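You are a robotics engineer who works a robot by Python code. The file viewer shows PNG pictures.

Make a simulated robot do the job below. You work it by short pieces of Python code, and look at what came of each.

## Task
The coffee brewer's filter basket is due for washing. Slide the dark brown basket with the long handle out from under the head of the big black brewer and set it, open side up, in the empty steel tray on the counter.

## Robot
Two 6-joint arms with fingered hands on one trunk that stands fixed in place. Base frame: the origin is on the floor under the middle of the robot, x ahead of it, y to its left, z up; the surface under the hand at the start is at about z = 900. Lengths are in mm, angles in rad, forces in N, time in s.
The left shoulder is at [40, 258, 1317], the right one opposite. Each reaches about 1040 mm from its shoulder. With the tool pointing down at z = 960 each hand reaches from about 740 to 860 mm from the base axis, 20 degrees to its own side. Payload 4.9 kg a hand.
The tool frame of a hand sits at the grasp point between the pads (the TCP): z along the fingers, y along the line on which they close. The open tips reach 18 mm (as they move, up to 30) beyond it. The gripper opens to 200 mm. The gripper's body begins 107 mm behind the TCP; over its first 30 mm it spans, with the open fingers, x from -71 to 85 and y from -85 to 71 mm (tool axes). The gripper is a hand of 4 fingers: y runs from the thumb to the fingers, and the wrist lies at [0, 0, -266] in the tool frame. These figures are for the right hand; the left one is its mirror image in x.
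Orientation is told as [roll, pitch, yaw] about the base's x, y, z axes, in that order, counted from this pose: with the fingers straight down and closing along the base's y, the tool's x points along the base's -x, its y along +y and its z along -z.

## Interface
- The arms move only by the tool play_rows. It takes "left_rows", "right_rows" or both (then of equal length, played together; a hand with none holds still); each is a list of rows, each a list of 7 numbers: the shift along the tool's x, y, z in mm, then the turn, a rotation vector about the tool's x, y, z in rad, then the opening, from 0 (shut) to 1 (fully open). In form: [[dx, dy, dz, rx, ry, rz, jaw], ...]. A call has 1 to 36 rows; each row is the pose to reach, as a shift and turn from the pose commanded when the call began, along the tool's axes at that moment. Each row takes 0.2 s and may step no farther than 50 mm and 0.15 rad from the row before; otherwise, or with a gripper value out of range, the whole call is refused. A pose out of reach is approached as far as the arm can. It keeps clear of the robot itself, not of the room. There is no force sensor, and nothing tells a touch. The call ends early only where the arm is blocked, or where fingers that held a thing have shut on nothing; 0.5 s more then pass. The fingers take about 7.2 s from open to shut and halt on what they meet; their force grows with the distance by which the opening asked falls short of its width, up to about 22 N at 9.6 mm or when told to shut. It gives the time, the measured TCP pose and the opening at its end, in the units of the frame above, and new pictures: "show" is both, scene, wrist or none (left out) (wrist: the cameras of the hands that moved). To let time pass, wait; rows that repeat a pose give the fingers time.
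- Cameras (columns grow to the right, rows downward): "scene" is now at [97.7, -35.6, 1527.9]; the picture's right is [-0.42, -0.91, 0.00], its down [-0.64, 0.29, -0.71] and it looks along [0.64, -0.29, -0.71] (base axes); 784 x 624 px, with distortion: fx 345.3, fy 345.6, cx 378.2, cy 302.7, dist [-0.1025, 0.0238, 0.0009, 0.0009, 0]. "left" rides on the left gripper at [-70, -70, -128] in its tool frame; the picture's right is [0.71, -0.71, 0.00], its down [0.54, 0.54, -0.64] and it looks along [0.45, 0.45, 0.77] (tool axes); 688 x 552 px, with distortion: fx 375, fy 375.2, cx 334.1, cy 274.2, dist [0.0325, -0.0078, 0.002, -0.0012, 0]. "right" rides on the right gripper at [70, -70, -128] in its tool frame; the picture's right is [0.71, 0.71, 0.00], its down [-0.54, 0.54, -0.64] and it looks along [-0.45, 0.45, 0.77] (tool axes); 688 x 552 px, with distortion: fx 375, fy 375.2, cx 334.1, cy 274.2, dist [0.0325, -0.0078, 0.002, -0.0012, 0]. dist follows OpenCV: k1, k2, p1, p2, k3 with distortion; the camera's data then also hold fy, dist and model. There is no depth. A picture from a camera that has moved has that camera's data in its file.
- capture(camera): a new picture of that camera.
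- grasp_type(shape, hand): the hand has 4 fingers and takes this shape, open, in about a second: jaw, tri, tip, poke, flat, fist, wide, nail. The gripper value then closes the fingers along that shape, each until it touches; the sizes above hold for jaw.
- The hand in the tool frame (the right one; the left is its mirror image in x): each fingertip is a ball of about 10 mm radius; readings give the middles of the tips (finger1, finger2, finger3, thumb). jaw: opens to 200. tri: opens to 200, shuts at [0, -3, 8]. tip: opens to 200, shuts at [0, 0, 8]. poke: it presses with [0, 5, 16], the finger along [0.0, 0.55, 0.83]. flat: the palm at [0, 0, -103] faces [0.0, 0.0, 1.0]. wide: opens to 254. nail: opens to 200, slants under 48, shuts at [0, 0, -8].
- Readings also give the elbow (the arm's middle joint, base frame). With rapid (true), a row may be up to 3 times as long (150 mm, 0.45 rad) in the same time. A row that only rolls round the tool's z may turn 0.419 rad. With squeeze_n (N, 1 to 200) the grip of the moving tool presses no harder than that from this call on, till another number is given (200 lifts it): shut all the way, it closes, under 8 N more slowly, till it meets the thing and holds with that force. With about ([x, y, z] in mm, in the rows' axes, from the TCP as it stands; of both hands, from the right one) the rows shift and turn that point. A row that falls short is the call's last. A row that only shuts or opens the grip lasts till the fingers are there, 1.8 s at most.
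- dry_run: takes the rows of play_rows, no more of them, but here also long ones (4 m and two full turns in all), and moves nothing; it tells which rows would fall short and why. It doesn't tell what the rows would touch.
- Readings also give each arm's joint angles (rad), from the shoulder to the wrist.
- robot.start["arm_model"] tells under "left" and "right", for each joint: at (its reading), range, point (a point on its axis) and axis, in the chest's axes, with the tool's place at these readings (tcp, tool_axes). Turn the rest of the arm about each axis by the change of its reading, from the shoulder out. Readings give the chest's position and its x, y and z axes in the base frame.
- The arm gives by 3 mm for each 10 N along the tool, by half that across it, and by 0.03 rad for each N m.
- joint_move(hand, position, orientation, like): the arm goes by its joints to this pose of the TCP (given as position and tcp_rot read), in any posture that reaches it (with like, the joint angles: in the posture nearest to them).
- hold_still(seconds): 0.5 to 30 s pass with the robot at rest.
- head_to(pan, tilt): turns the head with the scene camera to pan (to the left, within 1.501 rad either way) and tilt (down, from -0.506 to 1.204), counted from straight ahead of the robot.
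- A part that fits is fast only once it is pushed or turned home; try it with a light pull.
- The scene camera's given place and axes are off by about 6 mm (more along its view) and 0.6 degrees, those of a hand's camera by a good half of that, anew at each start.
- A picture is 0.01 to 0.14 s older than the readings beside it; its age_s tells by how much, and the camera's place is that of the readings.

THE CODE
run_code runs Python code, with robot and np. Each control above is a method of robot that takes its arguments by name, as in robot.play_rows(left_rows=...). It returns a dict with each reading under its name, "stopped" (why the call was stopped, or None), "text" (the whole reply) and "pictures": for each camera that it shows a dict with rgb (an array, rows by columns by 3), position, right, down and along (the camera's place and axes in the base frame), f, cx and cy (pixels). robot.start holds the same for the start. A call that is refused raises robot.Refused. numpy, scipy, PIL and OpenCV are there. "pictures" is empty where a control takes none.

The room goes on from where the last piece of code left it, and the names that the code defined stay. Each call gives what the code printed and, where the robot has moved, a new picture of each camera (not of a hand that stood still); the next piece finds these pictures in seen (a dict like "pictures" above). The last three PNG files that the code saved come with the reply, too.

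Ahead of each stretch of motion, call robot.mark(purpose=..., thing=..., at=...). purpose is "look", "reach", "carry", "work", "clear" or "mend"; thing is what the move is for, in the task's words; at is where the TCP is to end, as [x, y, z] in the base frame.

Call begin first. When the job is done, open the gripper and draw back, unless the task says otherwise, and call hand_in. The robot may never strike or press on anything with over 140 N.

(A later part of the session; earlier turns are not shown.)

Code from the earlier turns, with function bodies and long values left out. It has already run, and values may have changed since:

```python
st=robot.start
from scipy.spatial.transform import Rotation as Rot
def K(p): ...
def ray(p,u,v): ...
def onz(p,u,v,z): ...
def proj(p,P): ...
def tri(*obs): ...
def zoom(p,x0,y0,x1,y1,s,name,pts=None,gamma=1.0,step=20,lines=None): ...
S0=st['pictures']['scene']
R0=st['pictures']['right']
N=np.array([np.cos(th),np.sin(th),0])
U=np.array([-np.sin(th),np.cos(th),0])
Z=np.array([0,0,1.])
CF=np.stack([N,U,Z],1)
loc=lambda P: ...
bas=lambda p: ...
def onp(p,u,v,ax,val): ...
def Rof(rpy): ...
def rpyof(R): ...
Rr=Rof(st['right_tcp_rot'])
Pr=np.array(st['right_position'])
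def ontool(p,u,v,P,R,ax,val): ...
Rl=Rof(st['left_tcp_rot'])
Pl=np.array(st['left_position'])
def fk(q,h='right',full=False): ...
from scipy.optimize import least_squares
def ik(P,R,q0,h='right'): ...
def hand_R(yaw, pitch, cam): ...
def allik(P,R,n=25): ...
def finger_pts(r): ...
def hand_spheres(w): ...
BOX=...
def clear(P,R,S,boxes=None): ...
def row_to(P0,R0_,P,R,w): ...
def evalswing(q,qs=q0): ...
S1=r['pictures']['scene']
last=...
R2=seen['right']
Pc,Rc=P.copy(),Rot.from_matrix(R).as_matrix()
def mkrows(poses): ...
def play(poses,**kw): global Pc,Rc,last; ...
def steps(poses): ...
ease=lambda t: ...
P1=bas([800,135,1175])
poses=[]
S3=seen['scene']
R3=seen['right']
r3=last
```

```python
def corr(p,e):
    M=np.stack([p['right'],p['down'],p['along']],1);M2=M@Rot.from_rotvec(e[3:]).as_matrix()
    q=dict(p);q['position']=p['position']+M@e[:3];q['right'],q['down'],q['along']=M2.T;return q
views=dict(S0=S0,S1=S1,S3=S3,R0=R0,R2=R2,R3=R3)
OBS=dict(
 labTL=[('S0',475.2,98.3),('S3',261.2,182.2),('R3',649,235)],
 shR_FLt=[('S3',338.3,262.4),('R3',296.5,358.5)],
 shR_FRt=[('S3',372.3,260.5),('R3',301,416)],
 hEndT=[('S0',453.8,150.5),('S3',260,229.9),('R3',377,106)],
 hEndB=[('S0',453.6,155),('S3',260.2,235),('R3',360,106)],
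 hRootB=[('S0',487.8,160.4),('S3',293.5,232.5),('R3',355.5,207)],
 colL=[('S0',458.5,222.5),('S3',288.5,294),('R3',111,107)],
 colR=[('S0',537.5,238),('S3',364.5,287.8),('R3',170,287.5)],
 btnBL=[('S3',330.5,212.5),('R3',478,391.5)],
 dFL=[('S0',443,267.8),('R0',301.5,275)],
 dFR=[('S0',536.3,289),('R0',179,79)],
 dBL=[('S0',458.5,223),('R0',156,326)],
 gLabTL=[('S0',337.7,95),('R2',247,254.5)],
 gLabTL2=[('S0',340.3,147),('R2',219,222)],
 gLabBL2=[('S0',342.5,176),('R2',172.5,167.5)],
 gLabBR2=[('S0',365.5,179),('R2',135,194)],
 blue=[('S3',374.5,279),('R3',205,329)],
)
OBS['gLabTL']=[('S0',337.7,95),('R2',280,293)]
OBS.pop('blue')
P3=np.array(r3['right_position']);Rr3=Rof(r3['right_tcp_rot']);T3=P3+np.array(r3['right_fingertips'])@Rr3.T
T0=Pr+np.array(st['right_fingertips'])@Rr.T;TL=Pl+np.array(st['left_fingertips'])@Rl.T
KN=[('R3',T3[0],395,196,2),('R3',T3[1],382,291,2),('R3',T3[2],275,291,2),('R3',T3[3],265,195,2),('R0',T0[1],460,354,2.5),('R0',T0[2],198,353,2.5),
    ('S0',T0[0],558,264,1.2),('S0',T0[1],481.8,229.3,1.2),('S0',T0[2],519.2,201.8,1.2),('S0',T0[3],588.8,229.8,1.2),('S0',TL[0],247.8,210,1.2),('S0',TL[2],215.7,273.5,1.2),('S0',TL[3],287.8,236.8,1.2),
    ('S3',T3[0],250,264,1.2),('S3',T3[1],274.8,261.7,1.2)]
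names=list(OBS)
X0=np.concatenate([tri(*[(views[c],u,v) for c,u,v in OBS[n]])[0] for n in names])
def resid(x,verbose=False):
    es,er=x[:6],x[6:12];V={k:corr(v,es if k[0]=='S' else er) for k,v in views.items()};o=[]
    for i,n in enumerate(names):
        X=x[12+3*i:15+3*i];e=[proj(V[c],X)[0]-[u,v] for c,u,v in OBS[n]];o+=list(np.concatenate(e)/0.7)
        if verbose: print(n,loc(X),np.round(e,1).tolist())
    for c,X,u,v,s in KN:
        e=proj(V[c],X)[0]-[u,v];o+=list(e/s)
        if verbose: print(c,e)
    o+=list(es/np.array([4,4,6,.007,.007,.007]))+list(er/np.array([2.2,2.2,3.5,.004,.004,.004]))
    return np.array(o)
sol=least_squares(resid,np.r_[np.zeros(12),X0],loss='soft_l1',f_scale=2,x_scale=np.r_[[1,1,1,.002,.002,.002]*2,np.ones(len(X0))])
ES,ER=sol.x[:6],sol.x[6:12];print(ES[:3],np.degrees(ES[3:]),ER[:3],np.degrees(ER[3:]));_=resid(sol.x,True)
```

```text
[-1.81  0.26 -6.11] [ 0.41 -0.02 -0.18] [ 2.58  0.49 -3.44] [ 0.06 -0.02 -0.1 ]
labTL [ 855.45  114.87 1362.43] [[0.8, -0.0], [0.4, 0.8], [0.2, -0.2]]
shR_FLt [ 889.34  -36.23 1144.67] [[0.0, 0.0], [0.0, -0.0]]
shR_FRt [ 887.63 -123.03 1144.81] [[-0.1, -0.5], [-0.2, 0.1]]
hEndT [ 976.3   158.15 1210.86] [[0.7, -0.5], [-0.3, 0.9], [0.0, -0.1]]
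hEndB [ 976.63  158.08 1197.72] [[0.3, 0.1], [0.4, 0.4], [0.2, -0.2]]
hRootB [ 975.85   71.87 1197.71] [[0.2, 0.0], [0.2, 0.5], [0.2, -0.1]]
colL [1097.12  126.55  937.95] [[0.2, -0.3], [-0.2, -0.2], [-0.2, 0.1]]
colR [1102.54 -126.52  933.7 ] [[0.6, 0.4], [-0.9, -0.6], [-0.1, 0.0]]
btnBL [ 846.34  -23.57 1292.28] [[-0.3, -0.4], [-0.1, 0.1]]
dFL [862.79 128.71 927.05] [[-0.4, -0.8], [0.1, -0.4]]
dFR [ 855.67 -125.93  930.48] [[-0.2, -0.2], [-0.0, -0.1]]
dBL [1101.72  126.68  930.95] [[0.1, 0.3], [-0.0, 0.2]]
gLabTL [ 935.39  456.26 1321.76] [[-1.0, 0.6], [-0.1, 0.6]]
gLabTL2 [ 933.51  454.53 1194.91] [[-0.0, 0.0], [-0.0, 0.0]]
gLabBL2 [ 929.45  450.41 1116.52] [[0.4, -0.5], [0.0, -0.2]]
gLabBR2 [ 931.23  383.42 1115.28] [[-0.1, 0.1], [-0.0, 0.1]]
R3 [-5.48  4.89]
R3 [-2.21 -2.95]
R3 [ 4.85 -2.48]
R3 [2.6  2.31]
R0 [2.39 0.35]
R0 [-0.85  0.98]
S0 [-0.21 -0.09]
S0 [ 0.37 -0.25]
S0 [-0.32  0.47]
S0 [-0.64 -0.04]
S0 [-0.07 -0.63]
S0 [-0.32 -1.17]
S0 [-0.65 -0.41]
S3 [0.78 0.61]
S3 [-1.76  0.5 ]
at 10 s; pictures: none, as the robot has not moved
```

```python
cS=lambda p:corr(p,ES);cR=lambda p:corr(p,ER)
r3c=cR(R3);s3c=cS(S3);s0c=cS(S0);r0c=cR(R0);r2c=cR(R2)
print('head front-bottom edge',[onp(r3c,u,v,0,858) for u,v in [(480.5,254),(449.5,360),(474,243),(482.5,290)]])
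print('head left-bottom edge',[onp(r3c,u,v,1,128) for u,v in [(400,80),(418,107),(443,140)]])
print('head left-front edge',[onp(r3c,u,v,0,858) for u,v in [(620,211),(680,212)]])
print('head corners S',[onp(s3c,u,v,0,857) for u,v in [(263.7,223.3),(374.3,216.3)]])
print('knob',[onp(s3c,u,v,0,856) for u,v in [(280,200)]],[onp(s3c,u,v,0,835) for u,v in [(272,203.5),(291,202)]])
print('shelf',[onp(s3c,u,v,2,1145) for u,v in [(274.5,267.7),(309.5,264.8),(338.3,262.4),(372.3,260.5)]],onp(r3c,304.5,112,0,1098))
def circ(pts):
    p=np.array(pts)[:,:2];s=least_squares(lambda x:np.linalg.norm(p-x[:2],axis=1)-x[2],np.r_[p.mean(0),60]);return s.x,s.fun
print('basket sil',[onp(r3c,u,v,0,n_) for u,v,n_ in [(302,214,1016),(302,311,955),(377.5,331.5,942),(383.5,255,933),(299.5,262,946)]])
print(circ([onp(s3c,u,v,2,1219) for u,v in [(293.5,223),(297,228),(305,231),(317,232),(330,230.2),(340,226.3),(346.8,220.5)]]))
print('handle end',[onp(r3c,u,v,1,160) for u,v in [(368,99.5),(368,104),(368,106)]], 'back top',[onp(s3c,u,v,2,1211) for u,v in [(263,227.3),(290,225.3)]],[onp(s0c,u,v,2,1211) for u,v in [(456,147.6),(480,151)]])
print('handle thick',[onp(r3c,u,v,0,978) for u,v in [(358.8,112),(379.6,112),(355.8,175),(374.3,175)]])
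for n,(u,v,ax,x) in dict(dipT=(245,188,0,10.5),pipT=(136,178,0,14),dip1=(425.7,166.8,1,-10.5),pip1=(507,185,1,-12),dip2=(428,327,0,10.5),pip2=(469,411,0,12),dip3=(229,327,1,-10.5)).items(): print(n,ontool(r3c,u,v,P3,Rr3,ax,x))
for n,o in dict(pip1=[(r3c,507,185),(s3c,235.8,263.5)]).items(): X,e=tri(*o);print(n,Rr3.T@(X-P3),e)
print('grinder',[onp(s0c,u,v,0,932) for u,v in [(411,189),(416.5,97.5),(334,90),(341,178)]])
for z in (950,955,960):
  print('tray',[onp(s0c,u,v,2,z) for u,v in [(343,224),(445,243),(419,305),(301,275)]])
  print('trayR',[onp(r0c,u,v,2,z) for u,v in [(266,311),(462,246),(503,388)]])
for z in (895,900,905):
  print('counter edge',[onp(s0c,u,v,2,z) for u,v in [(360,309),(470,339)]],[onp(r0c,u,v,2,z) for u,v in [(412,45),(436,140),(465,250)]])
```

```text
head front-bottom edge [array([ 858.  ,   98.89, 1269.09]), array([ 858.  ,   -0.3 , 1268.51]), array([ 858.  ,  106.91, 1263.22]), array([ 858.  ,   70.07, 1277.29])]
head left-bottom edge [array([1266.09,  128.  , 1272.41]), array([1106.78,  128.  , 1270.19]), array([ 990.58,  128.  , 1271.07])]
head left-front edge [array([ 858.  ,  128.88, 1340.8 ]), array([ 858.  ,  128.4 , 1374.46])]
head corners S [array([ 857.  ,  124.85, 1273.56]), array([ 857.  , -123.99, 1272.41])]
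knob [array([ 856.  ,   81.98, 1323.55])] [array([ 835.  ,   97.2 , 1323.52]), array([ 835.  ,   57.57, 1323.96])]
shelf [array([ 889.03,  123.24, 1145.  ]), array([ 888.7 ,   36.35, 1145.  ]), array([ 888.91,  -36.23, 1145.  ]), array([ 884.44, -122.93, 1145.  ])] [1098.    124.16 1145.16]
basket sil [array([1016.  ,   43.12, 1144.29]), array([ 955.  ,  -38.4 , 1144.89]), array([ 942.  ,  -54.86, 1224.21]), array([ 933.  ,   47.53, 1220.9 ]), array([ 946.  ,   30.53, 1146.27])]
(array([989.28,   0.98,  69.71]), array([-0.23, -1.19,  0.79,  2.1 , -0.21, -3.19,  1.93]))
handle end [array([ 989.31,  160.  , 1204.62]), array([ 974.1 ,  160.  , 1203.54]), array([ 967.72,  160.  , 1203.09])] back top [array([ 999.29,  151.93, 1211.  ]), array([ 999.06,   80.81, 1211.  ])] [array([ 994.2 ,  157.62, 1211.  ]), array([ 995.22,   96.63, 1211.  ])]
handle thick [array([ 978.  ,  153.24, 1196.95]), array([ 978.  ,  153.34, 1213.41]), array([ 978.  ,  101.46, 1196.71]), array([ 978.  ,  101.56, 1212.91])]
dipT [ 10.5  -49.28 -18.84]
pipT [ 14.   -74.1  -53.44]
dip1 [ 56.75 -10.5  -13.89]
pip1 [ 72.58 -12.   -51.59]
dip2 [ 10.5   54.67 -13.98]
pip2 [ 12.    68.3  -51.22]
dip3 [-56.54 -10.5  -12.92]
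pip1 [ 70.45   2.27 -32.04] [2.1, 2.1]
grinder [array([ 932.  ,  252.75, 1107.66]), array([ 932.  ,  254.32, 1333.9 ]), array([ 932.  ,  460.75, 1334.91]), array([ 932.  ,  458.07, 1106.95])]
tray [array([938.88, 465.99, 950.  ]), array([946.67, 142.52, 950.  ]), array([671.09, 147.94, 950.  ]), array([673.39, 468.11, 950.  ])]
trayR [array([926.11, 149.85, 950.  ]), array([660.77, 149.69, 950.  ]), array([660.2 , 465.11, 950.  ])]
tray [array([931.58, 462.35, 955.  ]), array([939.31, 141.67, 955.  ]), array([666.1 , 147.03, 955.  ]), array([668.38, 464.46, 955.  ])]
trayR [array([922.84, 145.72, 955.  ]), array([661.2 , 145.56, 955.  ]), array([660.64, 456.58, 955.  ])]
tray [array([924.29, 458.72, 960.  ]), array([931.95, 140.81, 960.  ]), array([661.11, 146.13, 960.  ]), array([663.37, 460.8 , 960.  ])]
trayR [array([919.57, 141.6 , 960.  ]), array([661.63, 141.43, 960.  ]), array([661.08, 448.06, 960.  ])]
counter edge [array([659.88, 297.25, 895.  ]), array([656.47,  12.68, 895.  ])] [array([651.01, -58.08, 895.  ]), array([652.34,  39.57, 895.  ]), array([653.7 , 203.41, 895.  ])]
counter edge [array([655.41, 295.25, 900.  ]), array([652.02,  12.92, 900.  ])] [array([651.5 , -59.15, 900.  ]), array([652.82,  37.32, 900.  ]), array([654.16, 199.19, 900.  ])]
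counter edge [array([650.93, 293.25, 905.  ]), array([647.58,  13.16, 905.  ])] [array([651.99, -60.21, 905.  ]), array([653.3 ,  35.08, 905.  ]), array([654.62, 194.96, 905.  ])]
at 10 s; pictures: none, as the robot has not moved
```

```python
BOX.update(head=([855,-127,1270],[1280,128,1485]),knob=([828,55,1302],[858,104,1346]),shelf=([887,-124,1138],[1100,124,1145]),col=([1097,-127,900],[1280,127,1272]),
  drip=([855,-128,900],[1100,130,932]),grinder=([928,250,1100],[1275,465,1336]),counter=([650,-1500,860],[1300,545,902]),tray=([660,140,900],[930,460,960]))
def hand_spheres(r):
    # r: tip radius
    J=np.array([[55,-112],[72+.72*(r-35.3),-51.5],[56+.9*(r-35.3),-14],[r,6]]);S=[]
    for d in ([1,0],[0,1],[-1,0],[0,-1]):
        for i,(ra,rb) in enumerate(((14,12),(12,11),(11,10))):
            for t in np.linspace(0,1,6):
                rr,z=J[i]*(1-t)+J[i+1]*t;S.append([rr*d[0],rr*d[1],z,ra*(1-t)+rb*t+(2 if d[1]<0 and i==0 else 0)])
    for a in np.arange(24)*np.pi/12:
        S.append([55*np.cos(a),55*np.sin(a),-123,16]);S.append([48*np.cos(a),48*np.sin(a),-145,18]);S.append([32*np.cos(a),32*np.sin(a),-160,16])
    S+=[[0,0,-175,34],[0,0,-190,34],[0,0,-205,36],[0,0,-235,45],[0,0,-266,55],[75,-75,-137,20],[58,-58,-135,10]]
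    return np.array(S)
RG=hand_R(-18,2,90);TG=bas([987,134,1205]);PG=TG-6*RG[:,2]
print('grasp',clear(PG,RG,hand_spheres(25.5)),clear(PG,RG,hand_spheres(30)))
def slerp(Ra,Rb,s): return Ra@Rot.from_rotvec(Rot.from_matrix(Ra.T@Rb).as_rotvec()*s).as_matrix()
P2=PG-72*RG[:,2];poses=[]
for t in np.linspace(0,1,11)[1:]:
    s=ease(t);C=P2-55*RG[:,2]
    P_=(1-s)**2*Pc+2*s*(1-s)*C+s*s*P2;R_=slerp(Rc,RG,s);w=max(50,60-40*t);poses.append((P_,R_,w))
    c=clear(P_,R_,hand_spheres(33));k=min(c,key=c.get);print(loc(P_).round(),k,c[k])
print(steps(poses))
extra=[(PG,RG,50),(PG-215*N,RG,50),(bas([770,340,1100]),hand_R(5,0,80),50),(bas([770,370,1020]),hand_R(5,3,72),50),(bas([770,370,965]),hand_R(5,35,90),50)]
qq=np.array(last['right_joint angles'])
for P_,R_,w in extra:
    qq,e=ik(P_,R_,qq);print(qq,round(e,1),fk(qq,full=True)[2][3])
print(robot.dry_run(right_rows=mkrows(poses+extra))['text'])
```

```text
grasp {'head': 5, 'knob': 46, 'shelf': 4, 'col': 97, 'drip': 211, 'grinder': 24, 'counter': 237, 'stuff': 297, 'lefthand': 132, 'tray': 179} {'head': 3, 'knob': 46, 'shelf': 2, 'col': 96, 'drip': 211, 'grinder': 24, 'counter': 237, 'stuff': 294, 'lefthand': 132, 'tray': 179}
[ 803.  137. 1177.] shelf 67
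[ 813.  143. 1182.] shelf 60
[ 826.  150. 1188.] shelf 49
[ 842.  156. 1195.] head 36
[ 859.  161. 1201.] head 23
[ 875.  163. 1205.] head 15
[ 890.  163. 1207.] head 8
[ 902.  161. 1208.] head 3
[ 910.  159. 1208.] head 1
[ 913.  158. 1208.] head 0
(np.float64(18.405421781106114), 0.05448753827528565)
[ 0.71  0.19  0.    1.33 -0.74 -1.32  2.17] 0.0 [ 305.74 -328.98 1061.61]
[ 0.34 -0.21  0.    1.93 -1.02 -1.37  1.95] 0.0 [ 194.36 -179.76  984.51]
[ 0.36 -0.32  0.    1.54 -1.28 -0.89  2.26] 0.0 [ 197.24 -140.08  997.89]
[ 0.4  -0.31  0.    1.32 -1.38 -0.92  2.63] 0.0 [ 208.21 -144.47 1001.87]
[ 0.54 -0.25  0.    1.34 -0.48 -1.38  1.95] 0.0 [ 254.24 -165.46 1023.49]
right hand would fall short: row 12, 13, 14, 15 (row 12: the arm would meet the robot's body; short by 14.0 mm and 0.0 rad; no clear posture reaches the last pose from here; it does with the tool turned by [0.192, 0.07, 0.157] rad about the base axes)
right fingertips at the last pose, as now bent (base frame): [[840.0, -266.0, 982.0], [809.0, -304.0, 982.0], [787.0, -286.0, 941.0], [818.0, -248.0, 941.0]]
at 10 s; pictures: scene
```

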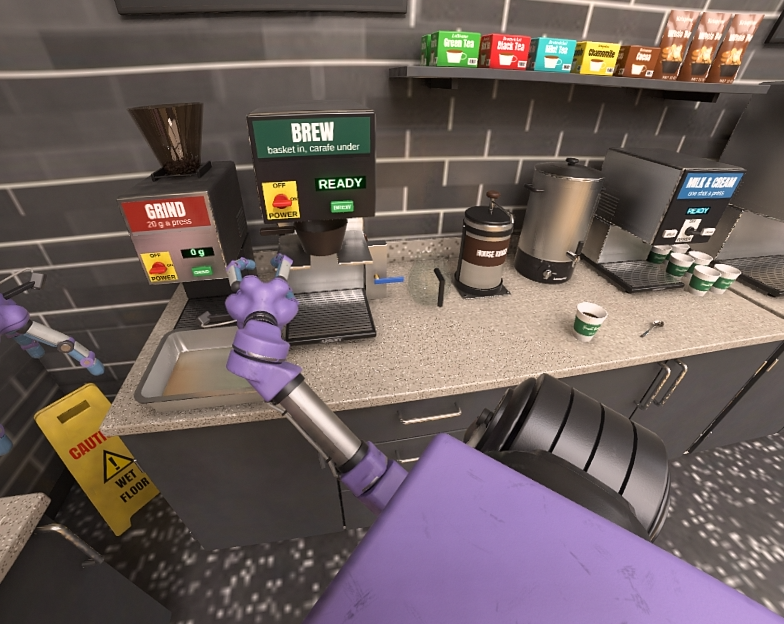

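```python
P2=PG-88*RG[:,2]+6*U;poses=[]
for t in np.linspace(0,1,10)[1:]:
    s=ease(t);C=P2-45*RG[:,2]
    P_=(1-s)**2*Pc+2*s*(1-s)*C+s*s*P2;R_=slerp(Rc,RG,s);w=55 if t<.15 else 49;poses.append((P_,R_,w))
    c=clear(P_,R_,hand_spheres(31));k=min(c,key=c.get);print(k,c[k],end=' | ')
robot.mark(purpose='reach',thing='filter basket handle',at=P2.round().tolist())
r=play(poses)
```

```text
shelf 67 | shelf 59 | head 49 | head 34 | head 23 | head 16 | head 12 | head 9 | head 8 | stopped None pos [ 898.88  168.92 1209.1 ] cmd [ 897.66  169.03 1208.28] rot err [0.001, -0.002, -0.002]
w 47.8 [[34.0, 0.0, 7.8], [0.2, 33.7, 8.0], [-33.8, 0.7, 8.0], [-0.4, -33.9, 8.8]] q [0.625, 0.031, 0.0, 1.51, -0.838, -1.403, 2.128] t 12.2
at 12 s; pictures: scene, right
```

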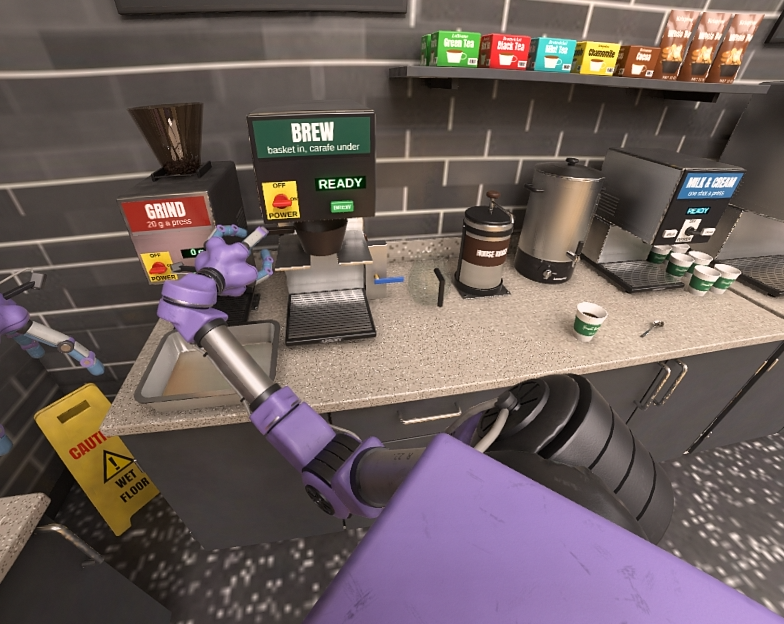

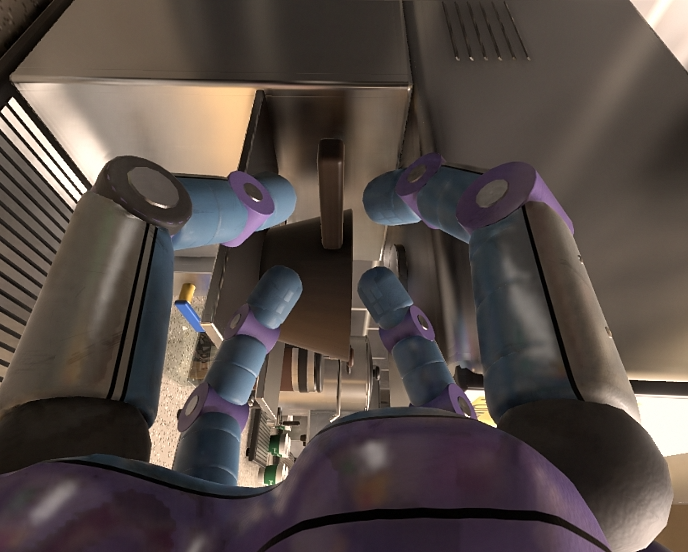

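```python
S4=seen['scene'];R4=seen['right'];r4=last
zoom(R4,240,70,440,280,5.2,'z1.png',gamma=0.5,step=10)
zoom(R4,160,230,520,450,3.3,'z2.png',gamma=0.55,step=10)
zoom(S4,180,195,320,305,8,'z3.png',gamma=0.7,step=10)
r4c=cR(R4);s4c=cS(S4)
for n,p in dict(hEndFrontT=[976,158,1211],hEndFrontB=[976,158,1198],hEndBackT=[998,160,1211],hRootB=[976,72,1198],shelfFL=[888,124,1145],shelfBL=[1098,124,1145],headFLB=[856,127,1270],colT=[1098,127,1270]).items(): print(n,proj(r4c,bas(p)))
```

```text
hEndFrontT [[340.82 158.63]]
hEndFrontB [[318.23 158.34]]
hEndBackT [[341.67 130.69]]
hRootB [[323.83 246.58]]
shelfFL [[212.63 321.17]]
shelfBL [[264.06  87.97]]
headFLB [[460.37 387.5 ]]
colT [[417.33  85.54]]
at 12 s; pictures: z1.png, z2.png, z3.png
```

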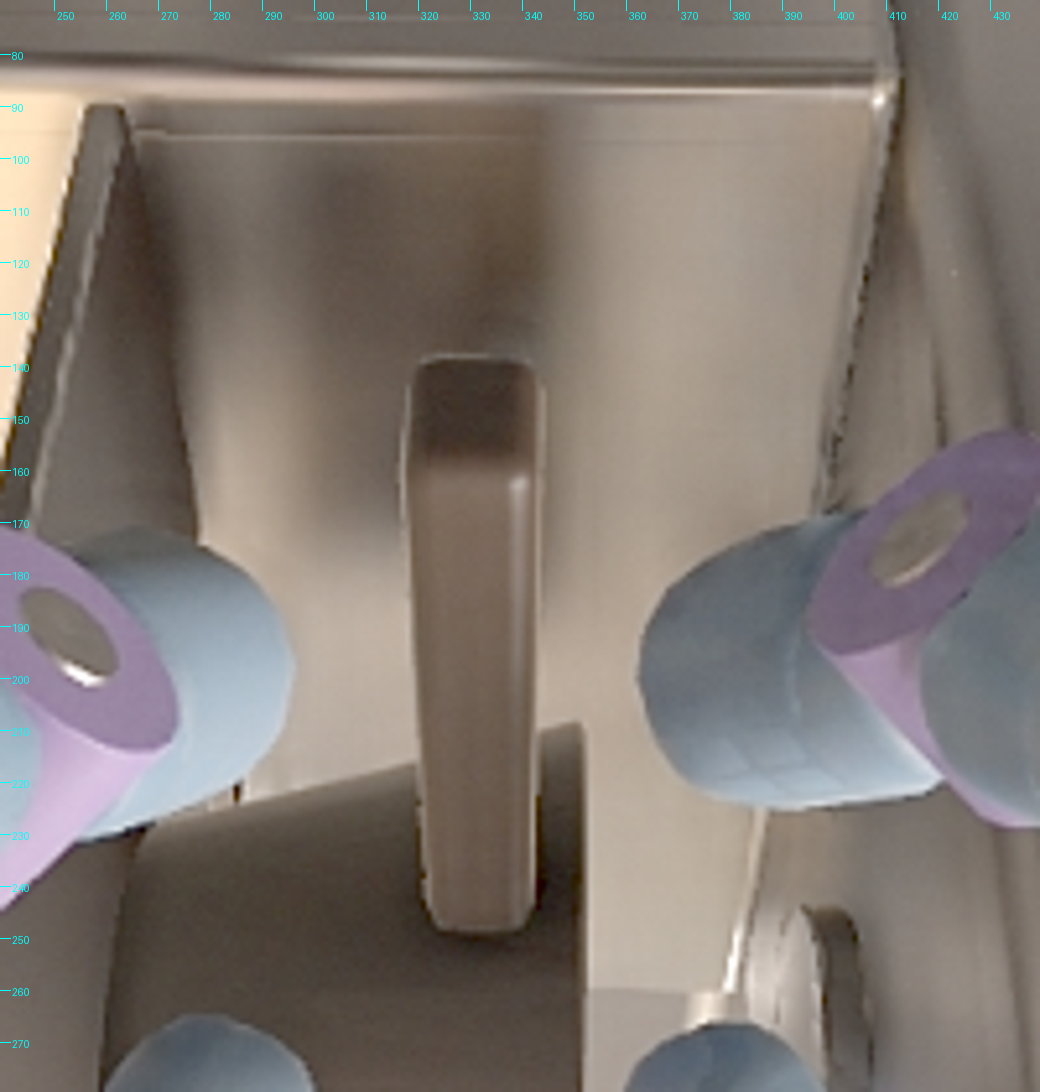

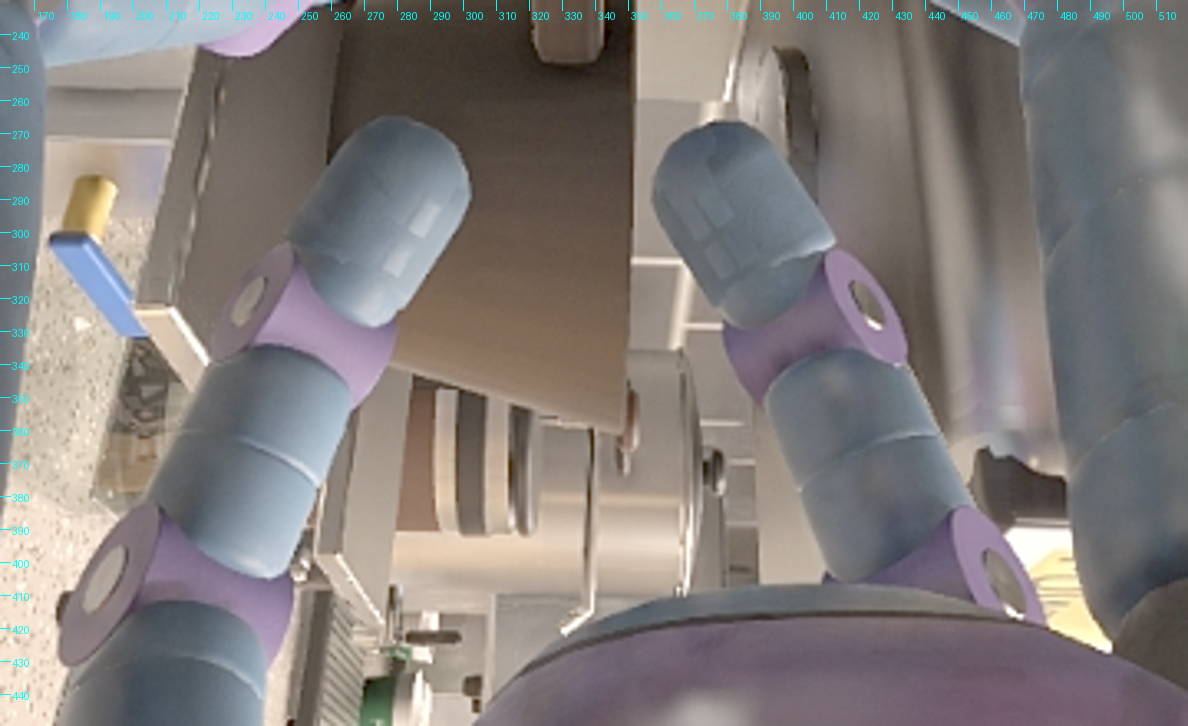

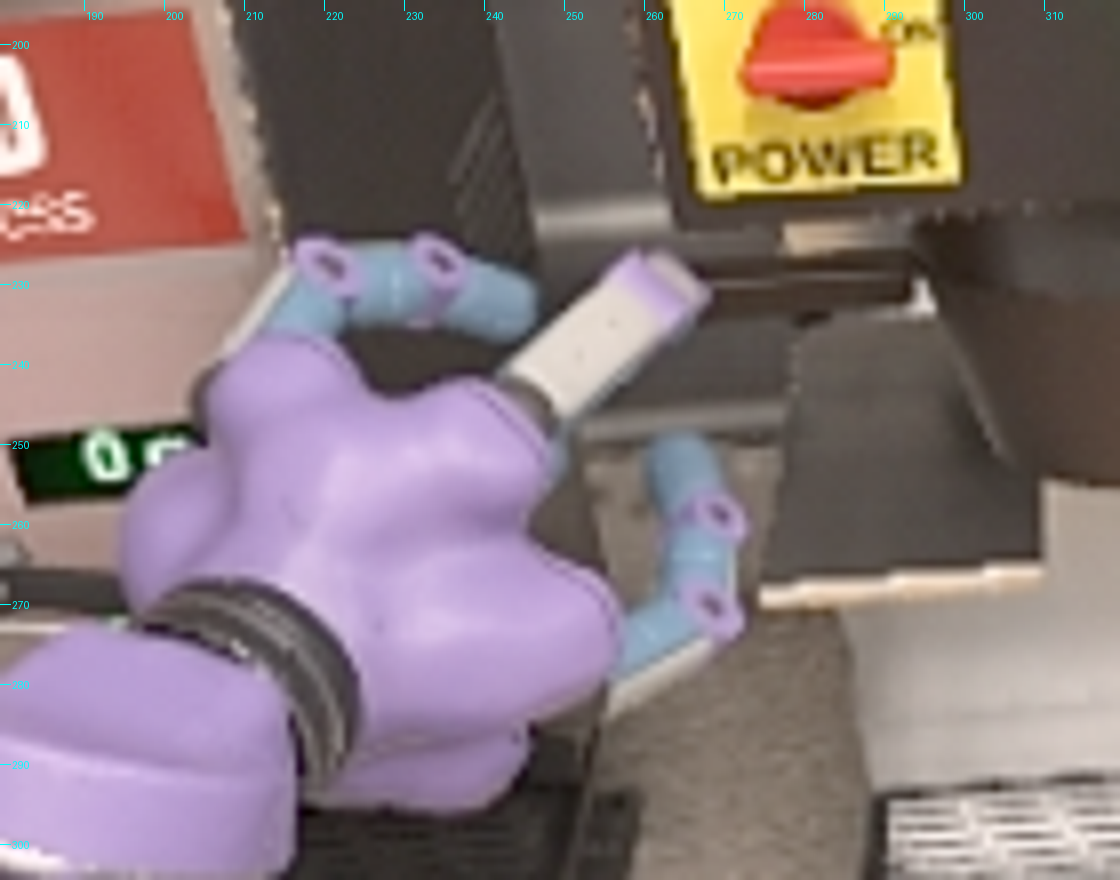

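```python
P4=np.array(r4['right_position']);Rr4=Rof(r4['right_tcp_rot'])
for n,o in dict(endFront=[(r3c,368.5,104.5),(r4c,330.5,160),(s3c,260.1,232.4),(s0c,453.7,152.7)],root=[(r3c,363,207.3),(r4c,331.5,249),(s3c,293.5,230.3),(s0c,488,158)],
   shelfFL=[(r4c,210.5,322),(s4c,274.5,267.7)],shelfBL=[(r4c,263,89.5),(r3c,304.5,112)],colT=[(r4c,412,86),(r3c,415.5,109)]).items():
    X,e=tri(*o);print(n,loc(X),e)
print('end back',onp(r4c,330.5,137.7,1,158),onp(r3c,368,99.5,1,158),'thick',onp(r4c,316.7,158,1,156),onp(r4c,344.5,158,1,156))
print('head edge',[onp(r4c,u,v,1,127) for u,v in [(404,5),(412.5,86),(421,150),(447,360)]],[onp(r4c,u,v,0,1098) for u,v in [(408.5,110),(399,160)]],[onp(r3c,u,v,0,1098) for u,v in [(414,125),(410.5,160)]])
print('spray head',onp(r4c,407,275,1,30),onp(r3c,429,262,0,955))
for n,(u,v,ax,x) in dict(dipT=(253,192,0,10.5),pipT=(152,186,0,14),dip1=(416.5,173,1,-10.5),pip1=(491,193,1,-12),dip2=(421.5,321,0,10.5),pip2=(463,407,0,12),dip3=(235,320.5,1,-10.5),pip3=(191.5,405,1,-12)).items(): print(n,ontool(r4c,u,v,P4,Rr4,ax,x))
for n,o in dict(pip1=[(r4c,491,193),(s4c,220.6,227.6)],dip1=[(r4c,416.5,173),(s4c,234.4,227.3)]).items(): X,e=tri(*o);print(n,Rr4.T@(X-P4),e)
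for n,(u,v,ax,x) in dict(pip1=(220.6,227.6,1,12),dip1=(234.4,227.3,1,10.5),pip3=(268.2,269.8,1,12),dip3=(269.3,258.5,1,10.5)).items(): print(n,ontool(s4c,u,v,P4,Rr4,ax,x))
print('disc',[ontool(r4c,u,v,P4,Rr4,1,-11.5) for u,v in [(207,383),(180,431)]])
```

```text
endFront [ 975.54  158.48 1204.94] [1.2, 0.9, 1.8, 1.1]
root [ 974.38   72.09 1204.59] [0.3, 0.8, 1.4, 0.9]
shelfFL [ 888.2   123.22 1144.48] [0.9, 0.9]
shelfBL [1093.54  125.34 1145.24] [0.3, 0.3]
colT [1094.41  128.79 1265.19] [0.0, 0.0]
end back [ 994.06  158.   1204.4 ] [ 998.85  158.   1205.42] thick [ 978.55  156.   1196.88] [ 978.85  156.   1213.09]
head edge [array([1232.6 ,  127.  , 1267.71]), array([1097.32,  127.  , 1266.09]), array([1021.24,  127.  , 1266.36]), array([ 869.09,  127.  , 1265.49])] [array([1098.  ,  105.16, 1266.34]), array([1098.  ,   50.81, 1265.52])] [array([1098.  ,  111.34, 1266.57]), array([1098.  ,   71.87, 1267.84])]
spray head [ 977.95   30.   1268.26] [ 955.     25.15 1268.28]
dipT [ 10.5  -48.02 -16.67]
pipT [ 14.   -72.3  -51.37]
dip1 [ 52.21 -10.5   -8.37]
pip1 [ 68.33 -12.   -46.63]
dip2 [ 10.5   47.39 -12.79]
pip2 [ 12.    61.29 -50.5 ]
dip3 [-56.07 -10.5   -6.76]
pip3 [-71.   -12.   -45.47]
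pip1 [ 70.12  -1.39 -32.23] [2.6, 2.6]
dip1 [52.72 -2.63  6.07] [3.0, 3.0]
pip1 [ 69.14  12.   -49.71]
dip1 [ 52.69  10.5  -11.22]
pip3 [-70.05  12.   -48.93]
dip3 [-54.05  10.5  -10.36]
disc [array([-63.72, -11.5 , -38.2 ]), array([-75.1, -11.5, -54.9])]
at 12 s; pictures: none, as the robot has not moved
```

```python
BOX['head']=([855,-127,1266],[1280,128,1485])
def hand_spheres(r):
    J=np.array([[55,-112],[69.5+.62*(r-34),-48.5],[53.3+.88*(r-34),-10],[r,8]]);S=[]
    for d in ([1,0],[0,1],[-1,0],[0,-1]):
        for i,(ra,rb) in enumerate(((13,11),(11,10),(10,10))):
            for t in np.linspace(0,1,6):
                rr,z=J[i]*(1-t)+J[i+1]*t;S.append([rr*d[0],rr*d[1],z,ra*(1-t)+rb*t+(2 if d[1]<0 and i==0 else 0)])
    for a in np.arange(24)*np.pi/12:
        S.append([55*np.cos(a),55*np.sin(a),-123,16]);S.append([48*np.cos(a),48*np.sin(a),-145,18]);S.append([32*np.cos(a),32*np.sin(a),-160,16])
    S+=[[0,0,-175,34],[0,0,-190,34],[0,0,-205,36],[0,0,-235,45],[0,0,-266,55],[75,-75,-137,20],[58,-58,-135,10]]
    return np.array(S)
RG=hand_R(-17,0.6,90);TG=bas([985.3,134,1204.4]);PG=TG-8*RG[:,2]
poses=[]
for t in np.linspace(0,1,13)[1:]:
    s=ease(t);s2=ease(min(1,t*2))
    P_=Pc*(1-s)+PG*s;P_[2]=Pc[2]*(1-s2)+PG[2]*s2;R_=slerp(Rc,RG,s2);w=44 if t<.1 else 39.5;poses.append((P_,R_,w))
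    c=clear(P_,R_,hand_spheres(29.7));print({k:c[k] for k in ('head','shelf','grinder')},end=' ')
robot.mark(purpose='reach',thing='filter basket handle',at=PG.round().tolist())
r=play(poses)
```

```text
{'head': 6, 'shelf': 23, 'grinder': 42} {'head': 4, 'shelf': 21, 'grinder': 41} {'head': 2, 'shelf': 17, 'grinder': 40} {'head': 2, 'shelf': 12, 'grinder': 38} {'head': 2, 'shelf': 8, 'grinder': 34} {'head': 3, 'shelf': 4, 'grinder': 31} {'head': 3, 'shelf': 2, 'grinder': 31} {'head': 3, 'shelf': 2, 'grinder': 33} {'head': 3, 'shelf': 2, 'grinder': 34} {'head': 3, 'shelf': 2, 'grinder': 36} {'head': 3, 'shelf': 2, 'grinder': 32} {'head': 3, 'shelf': 2, 'grinder': 30} stopped None pos [ 978.33  137.19 1204.4 ] cmd [ 977.65  136.34 1204.48] rot err [-0.002, 0.003, 0.001]
w 39.6 [[30.4, 0.2, 8.3], [0.1, 29.4, 7.4], [-29.3, 0.3, 7.4], [0.4, -30.1, 8.2]] q [0.689, 0.192, 0.0, 1.351, -0.763, -1.288, 2.168] t 14.9
at 15 s; pictures: scene, right
```

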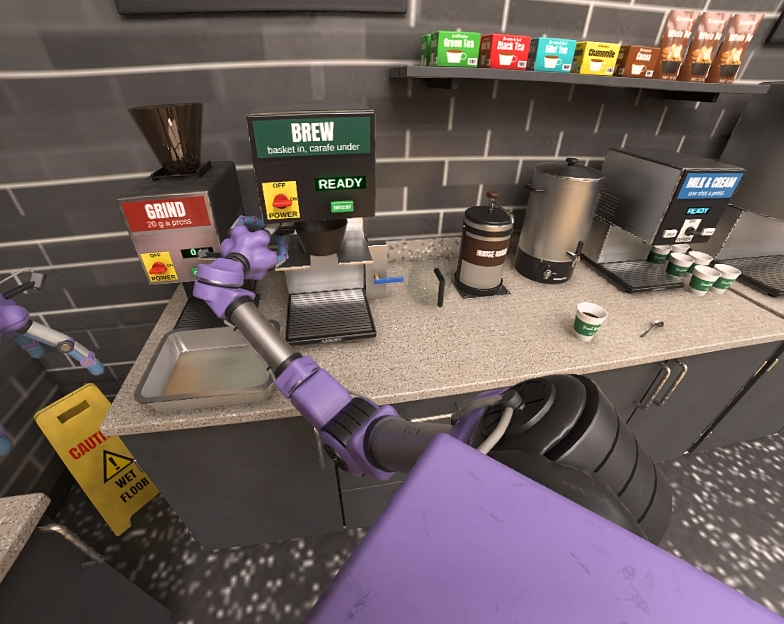

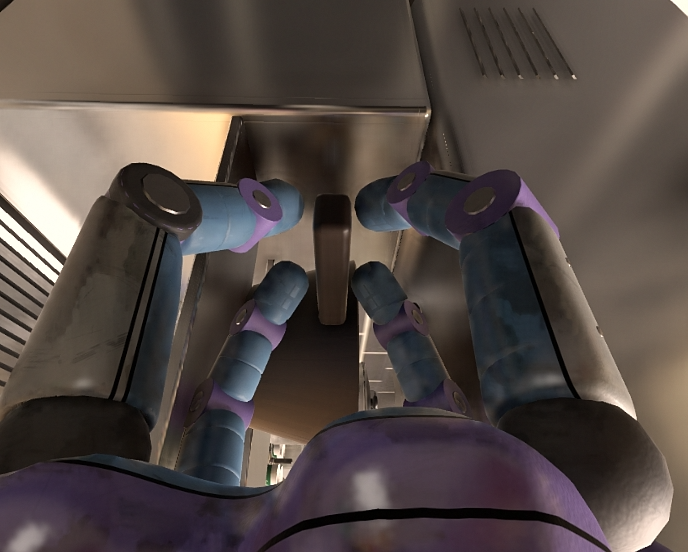

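```python
S5=seen['scene'];R5=seen['right'];r5=last;r5c=cR(R5);s5c=cS(S5)
P5=np.array(r5['right_position']);Rr5=Rof(r5['right_tcp_rot']);T5=P5+np.array(r5['right_fingertips'])@Rr5.T;print(loc(T5))
def boxlines(p,a,b,T=lambda x:bas(x)):
    import itertools
    c=np.array(list(itertools.product(*zip(a,b))),float);L=[]
    for i in range(8):
        for j in range(i+1,8):
            if (c[i]!=c[j]).sum()==1: L.append(proj(p,[T(c[i]),T(c[j])]))
    return L
ct=loc(T5);ct[:2,2]=1213;ct[2:,2]=1197
zoom(r5c,240,160,430,350,5.5,'z1.png',gamma=0.5,step=10,lines=boxlines(r5c,[975,70,1197],[997,159.5,1213]),pts=list(proj(r5c,T5))+list(proj(r5c,bas(ct))))
zoom(s5c,200,185,360,300,7,'z2.png',gamma=0.6,step=10,pts=proj(s5c,T5))
```

```text
[[ 992.73  155.2  1225.88]
 [ 979.61  115.21 1225.25]
 [ 979.09  115.01 1183.89]
 [ 992.23  155.43 1183.24]]
at 15 s; pictures: z1.png, z2.png
```

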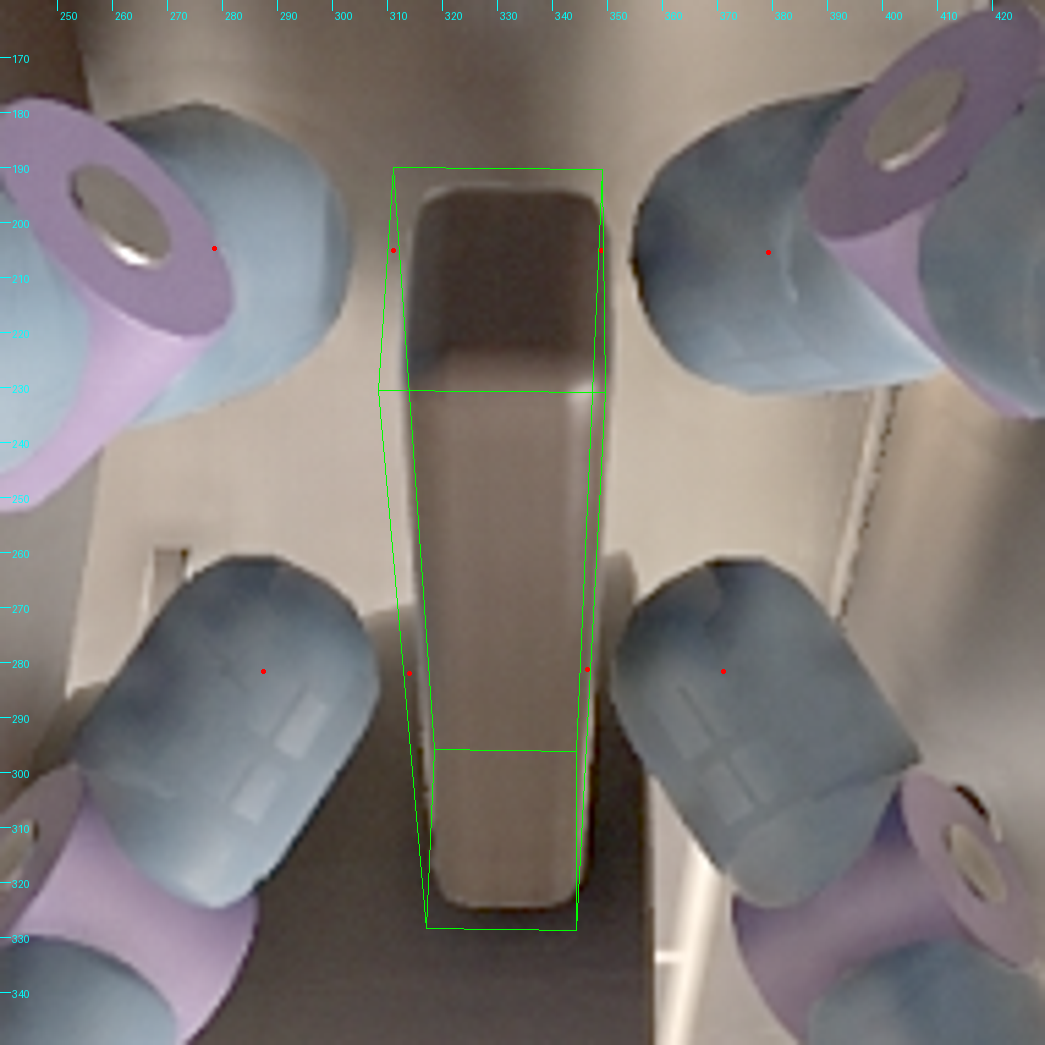

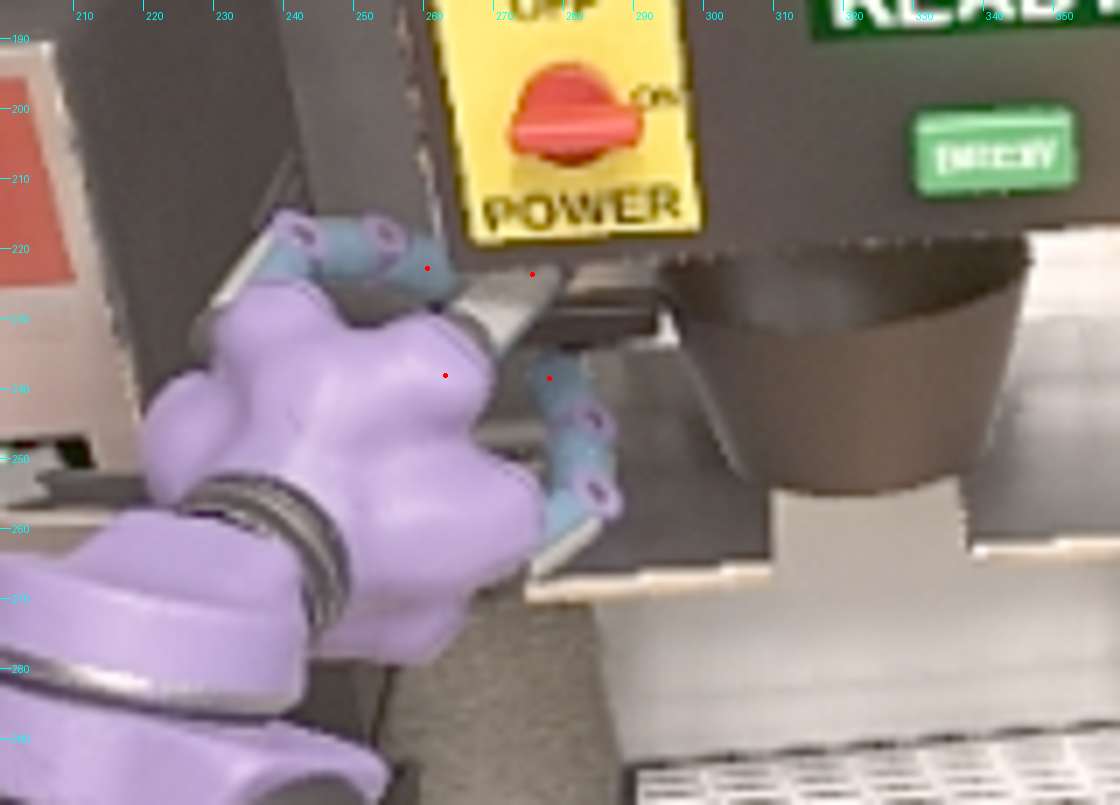

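```python
PG2=PG+1.2*Z-1.5*U
robot.mark(purpose='reach',thing='filter basket handle',at=PG2.round().tolist())
r=play([(PG2,RG,39.5),(PG2,RG,0)])
S6=robot.capture(camera='scene')['pictures']['scene'];R6=robot.capture(camera='right')['pictures']['right']
zoom(cR(R6),240,160,430,350,5.5,'z1.png',gamma=0.5,step=10,lines=boxlines(cR(R6),[975,70,1197],[997,159.5,1213]))
zoom(S6,200,185,360,300,7,'z2.png',gamma=0.6,step=10)
```

```text
stopped None pos [ 977.66  134.15 1206.2 ] cmd [ 977.65  134.84 1205.68] rot err [-0.001, 0.005, 0.005]
w 26.7 [[17.7, 2.5, 5.6], [3.0, 18.4, 5.5], [-18.3, -2.7, 4.4], [0.2, -20.8, 6.2]] q [0.689, 0.197, 0.0, 1.356, -0.754, -1.286, 2.159] t 16.6
at 17 s; pictures: scene, right, z1.png, z2.png
```

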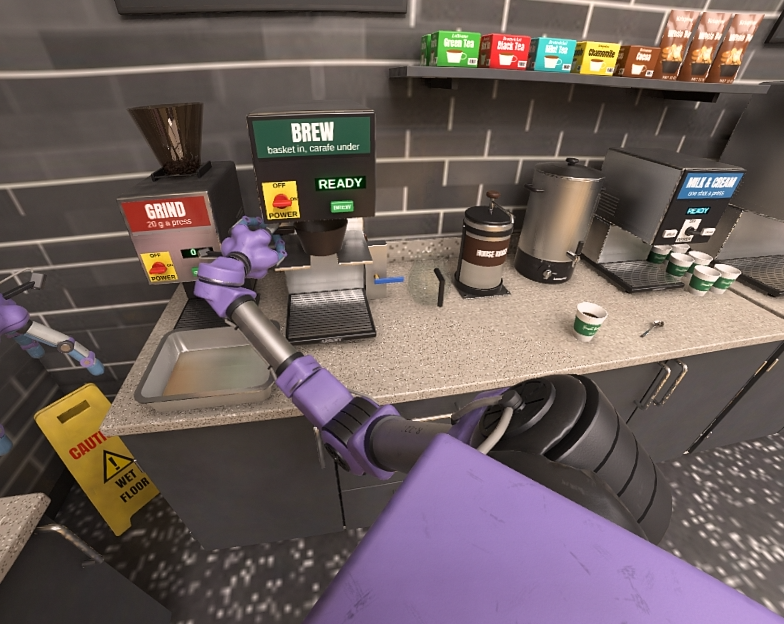

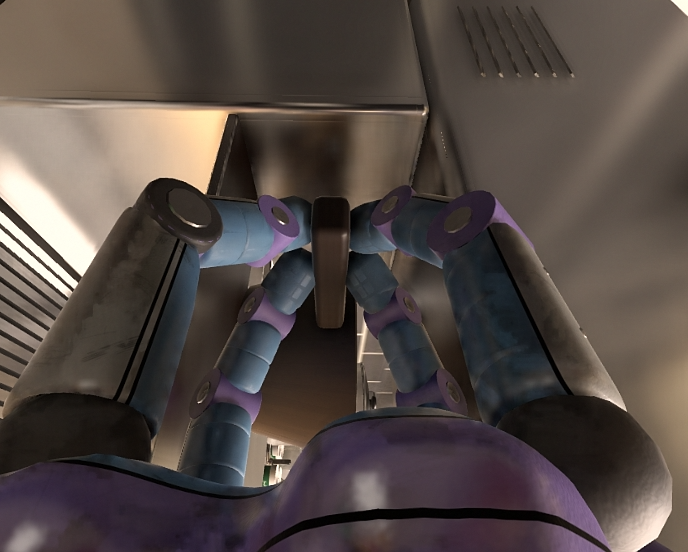

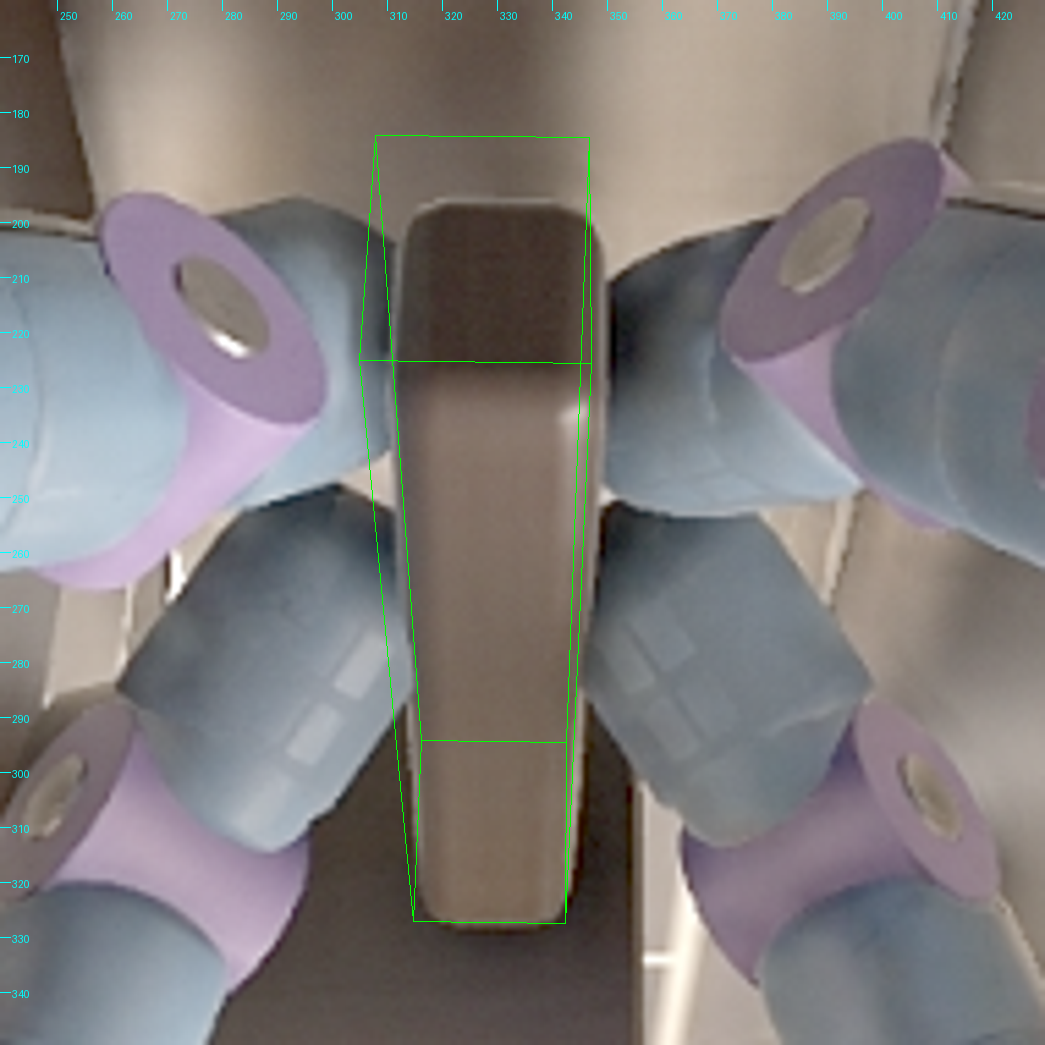

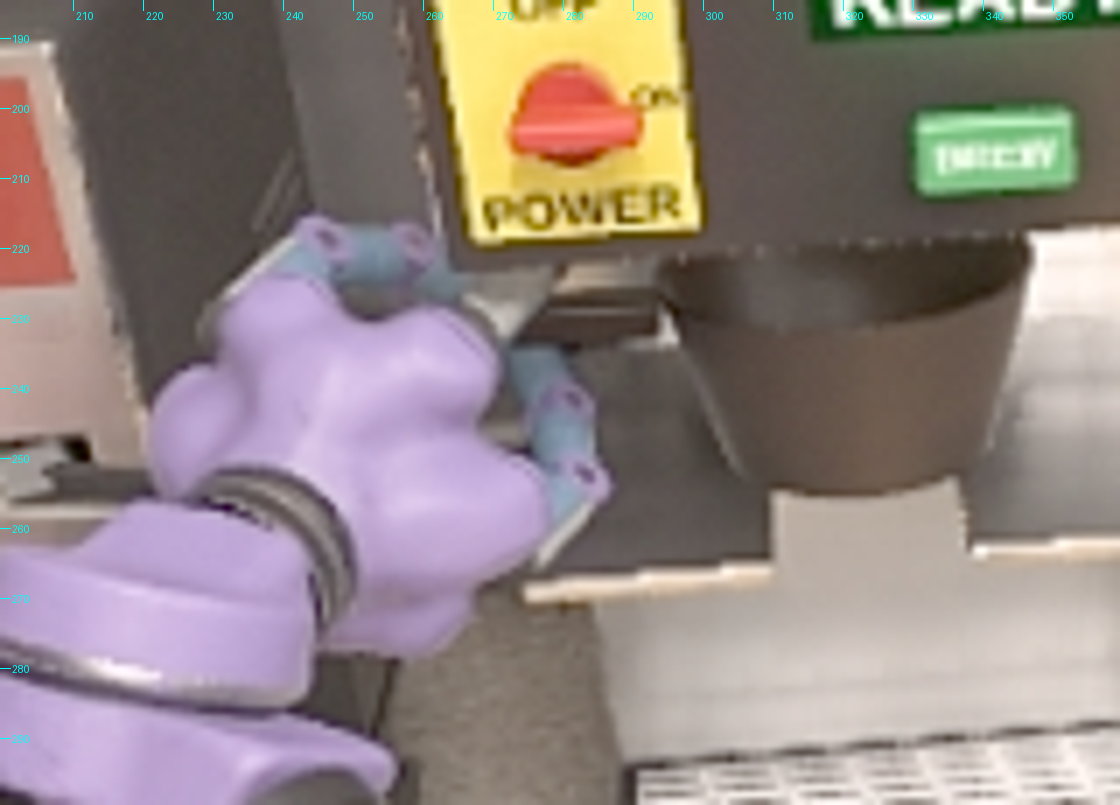

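```python
PIN0=bas([984,133,1205.5]);PC0=Pc.copy();RC0=Rc.copy()
def held(pin,Rb):
    # pose of TCP for pinch point 'pin' (counter frame) and basket rotation Rb (counter frame)
    Rw=CF@Rb@CF.T;return bas(pin)+Rw@(PC0-PIN0),Rw@RC0
def rb(yaw=0,pitch=0,roll=0): return Rot.from_euler('xyz',[roll,pitch,yaw],degrees=True).as_matrix()
def basket_lines(p,pin,Rb):
    T=lambda x:bas(np.array(pin)+Rb@(np.array(x)-loc(PIN0)));a=np.linspace(0,2*np.pi,40)
    L=boxlines(p,[974,70,1197.5],[995,158,1213.5],T)
    for rr,z in ((51,1145),(70,1222)): L.append(proj(p,[T([986+rr*np.cos(t),rr*np.sin(t),z]) for t in a]))
    return L
poses=[]
for t in np.linspace(0,1,9)[1:]:
    s=ease(t);s2=ease(min(1,t*2));pin=[984-55*s,133,1205.5+1.0*s2];Rb=rb(roll=-3*s2)
    poses.append(held(pin,Rb)+(0,))
robot.mark(purpose='work',thing='filter basket',at=poses[-1][0].round().tolist())
r=play(poses,show='both');S7=r['pictures']['scene'];R7=r['pictures']['right']
zoom(cR(R7),200,160,460,460,3.6,'z1.png',gamma=0.5,step=10,lines=basket_lines(cR(R7),pin,Rb))
zoom(S7,200,195,370,310,6.5,'z2.png',gamma=0.6,step=10,lines=basket_lines(cS(S7),pin,Rb))
zoom(cR(R6),200,160,460,460,3.6,'z3.png',gamma=0.5,step=10,lines=basket_lines(cR(R6),loc(PIN0),rb()))
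```

```text
stopped None pos [ 922.65  134.83 1205.3 ] cmd [ 922.65  134.85 1206.59] rot err [0.006, -0.002, -0.002]
w 26.4 [[17.7, 2.5, 5.6], [2.4, 18.2, 5.9], [-17.8, -2.5, 6.3], [0.2, -20.8, 6.2]] q [0.581, 0.136, 0.0, 1.538, -0.775, -1.353, 2.084] t 18.5
at 19 s; pictures: scene, right, z1.png, z2.png, z3.png
```

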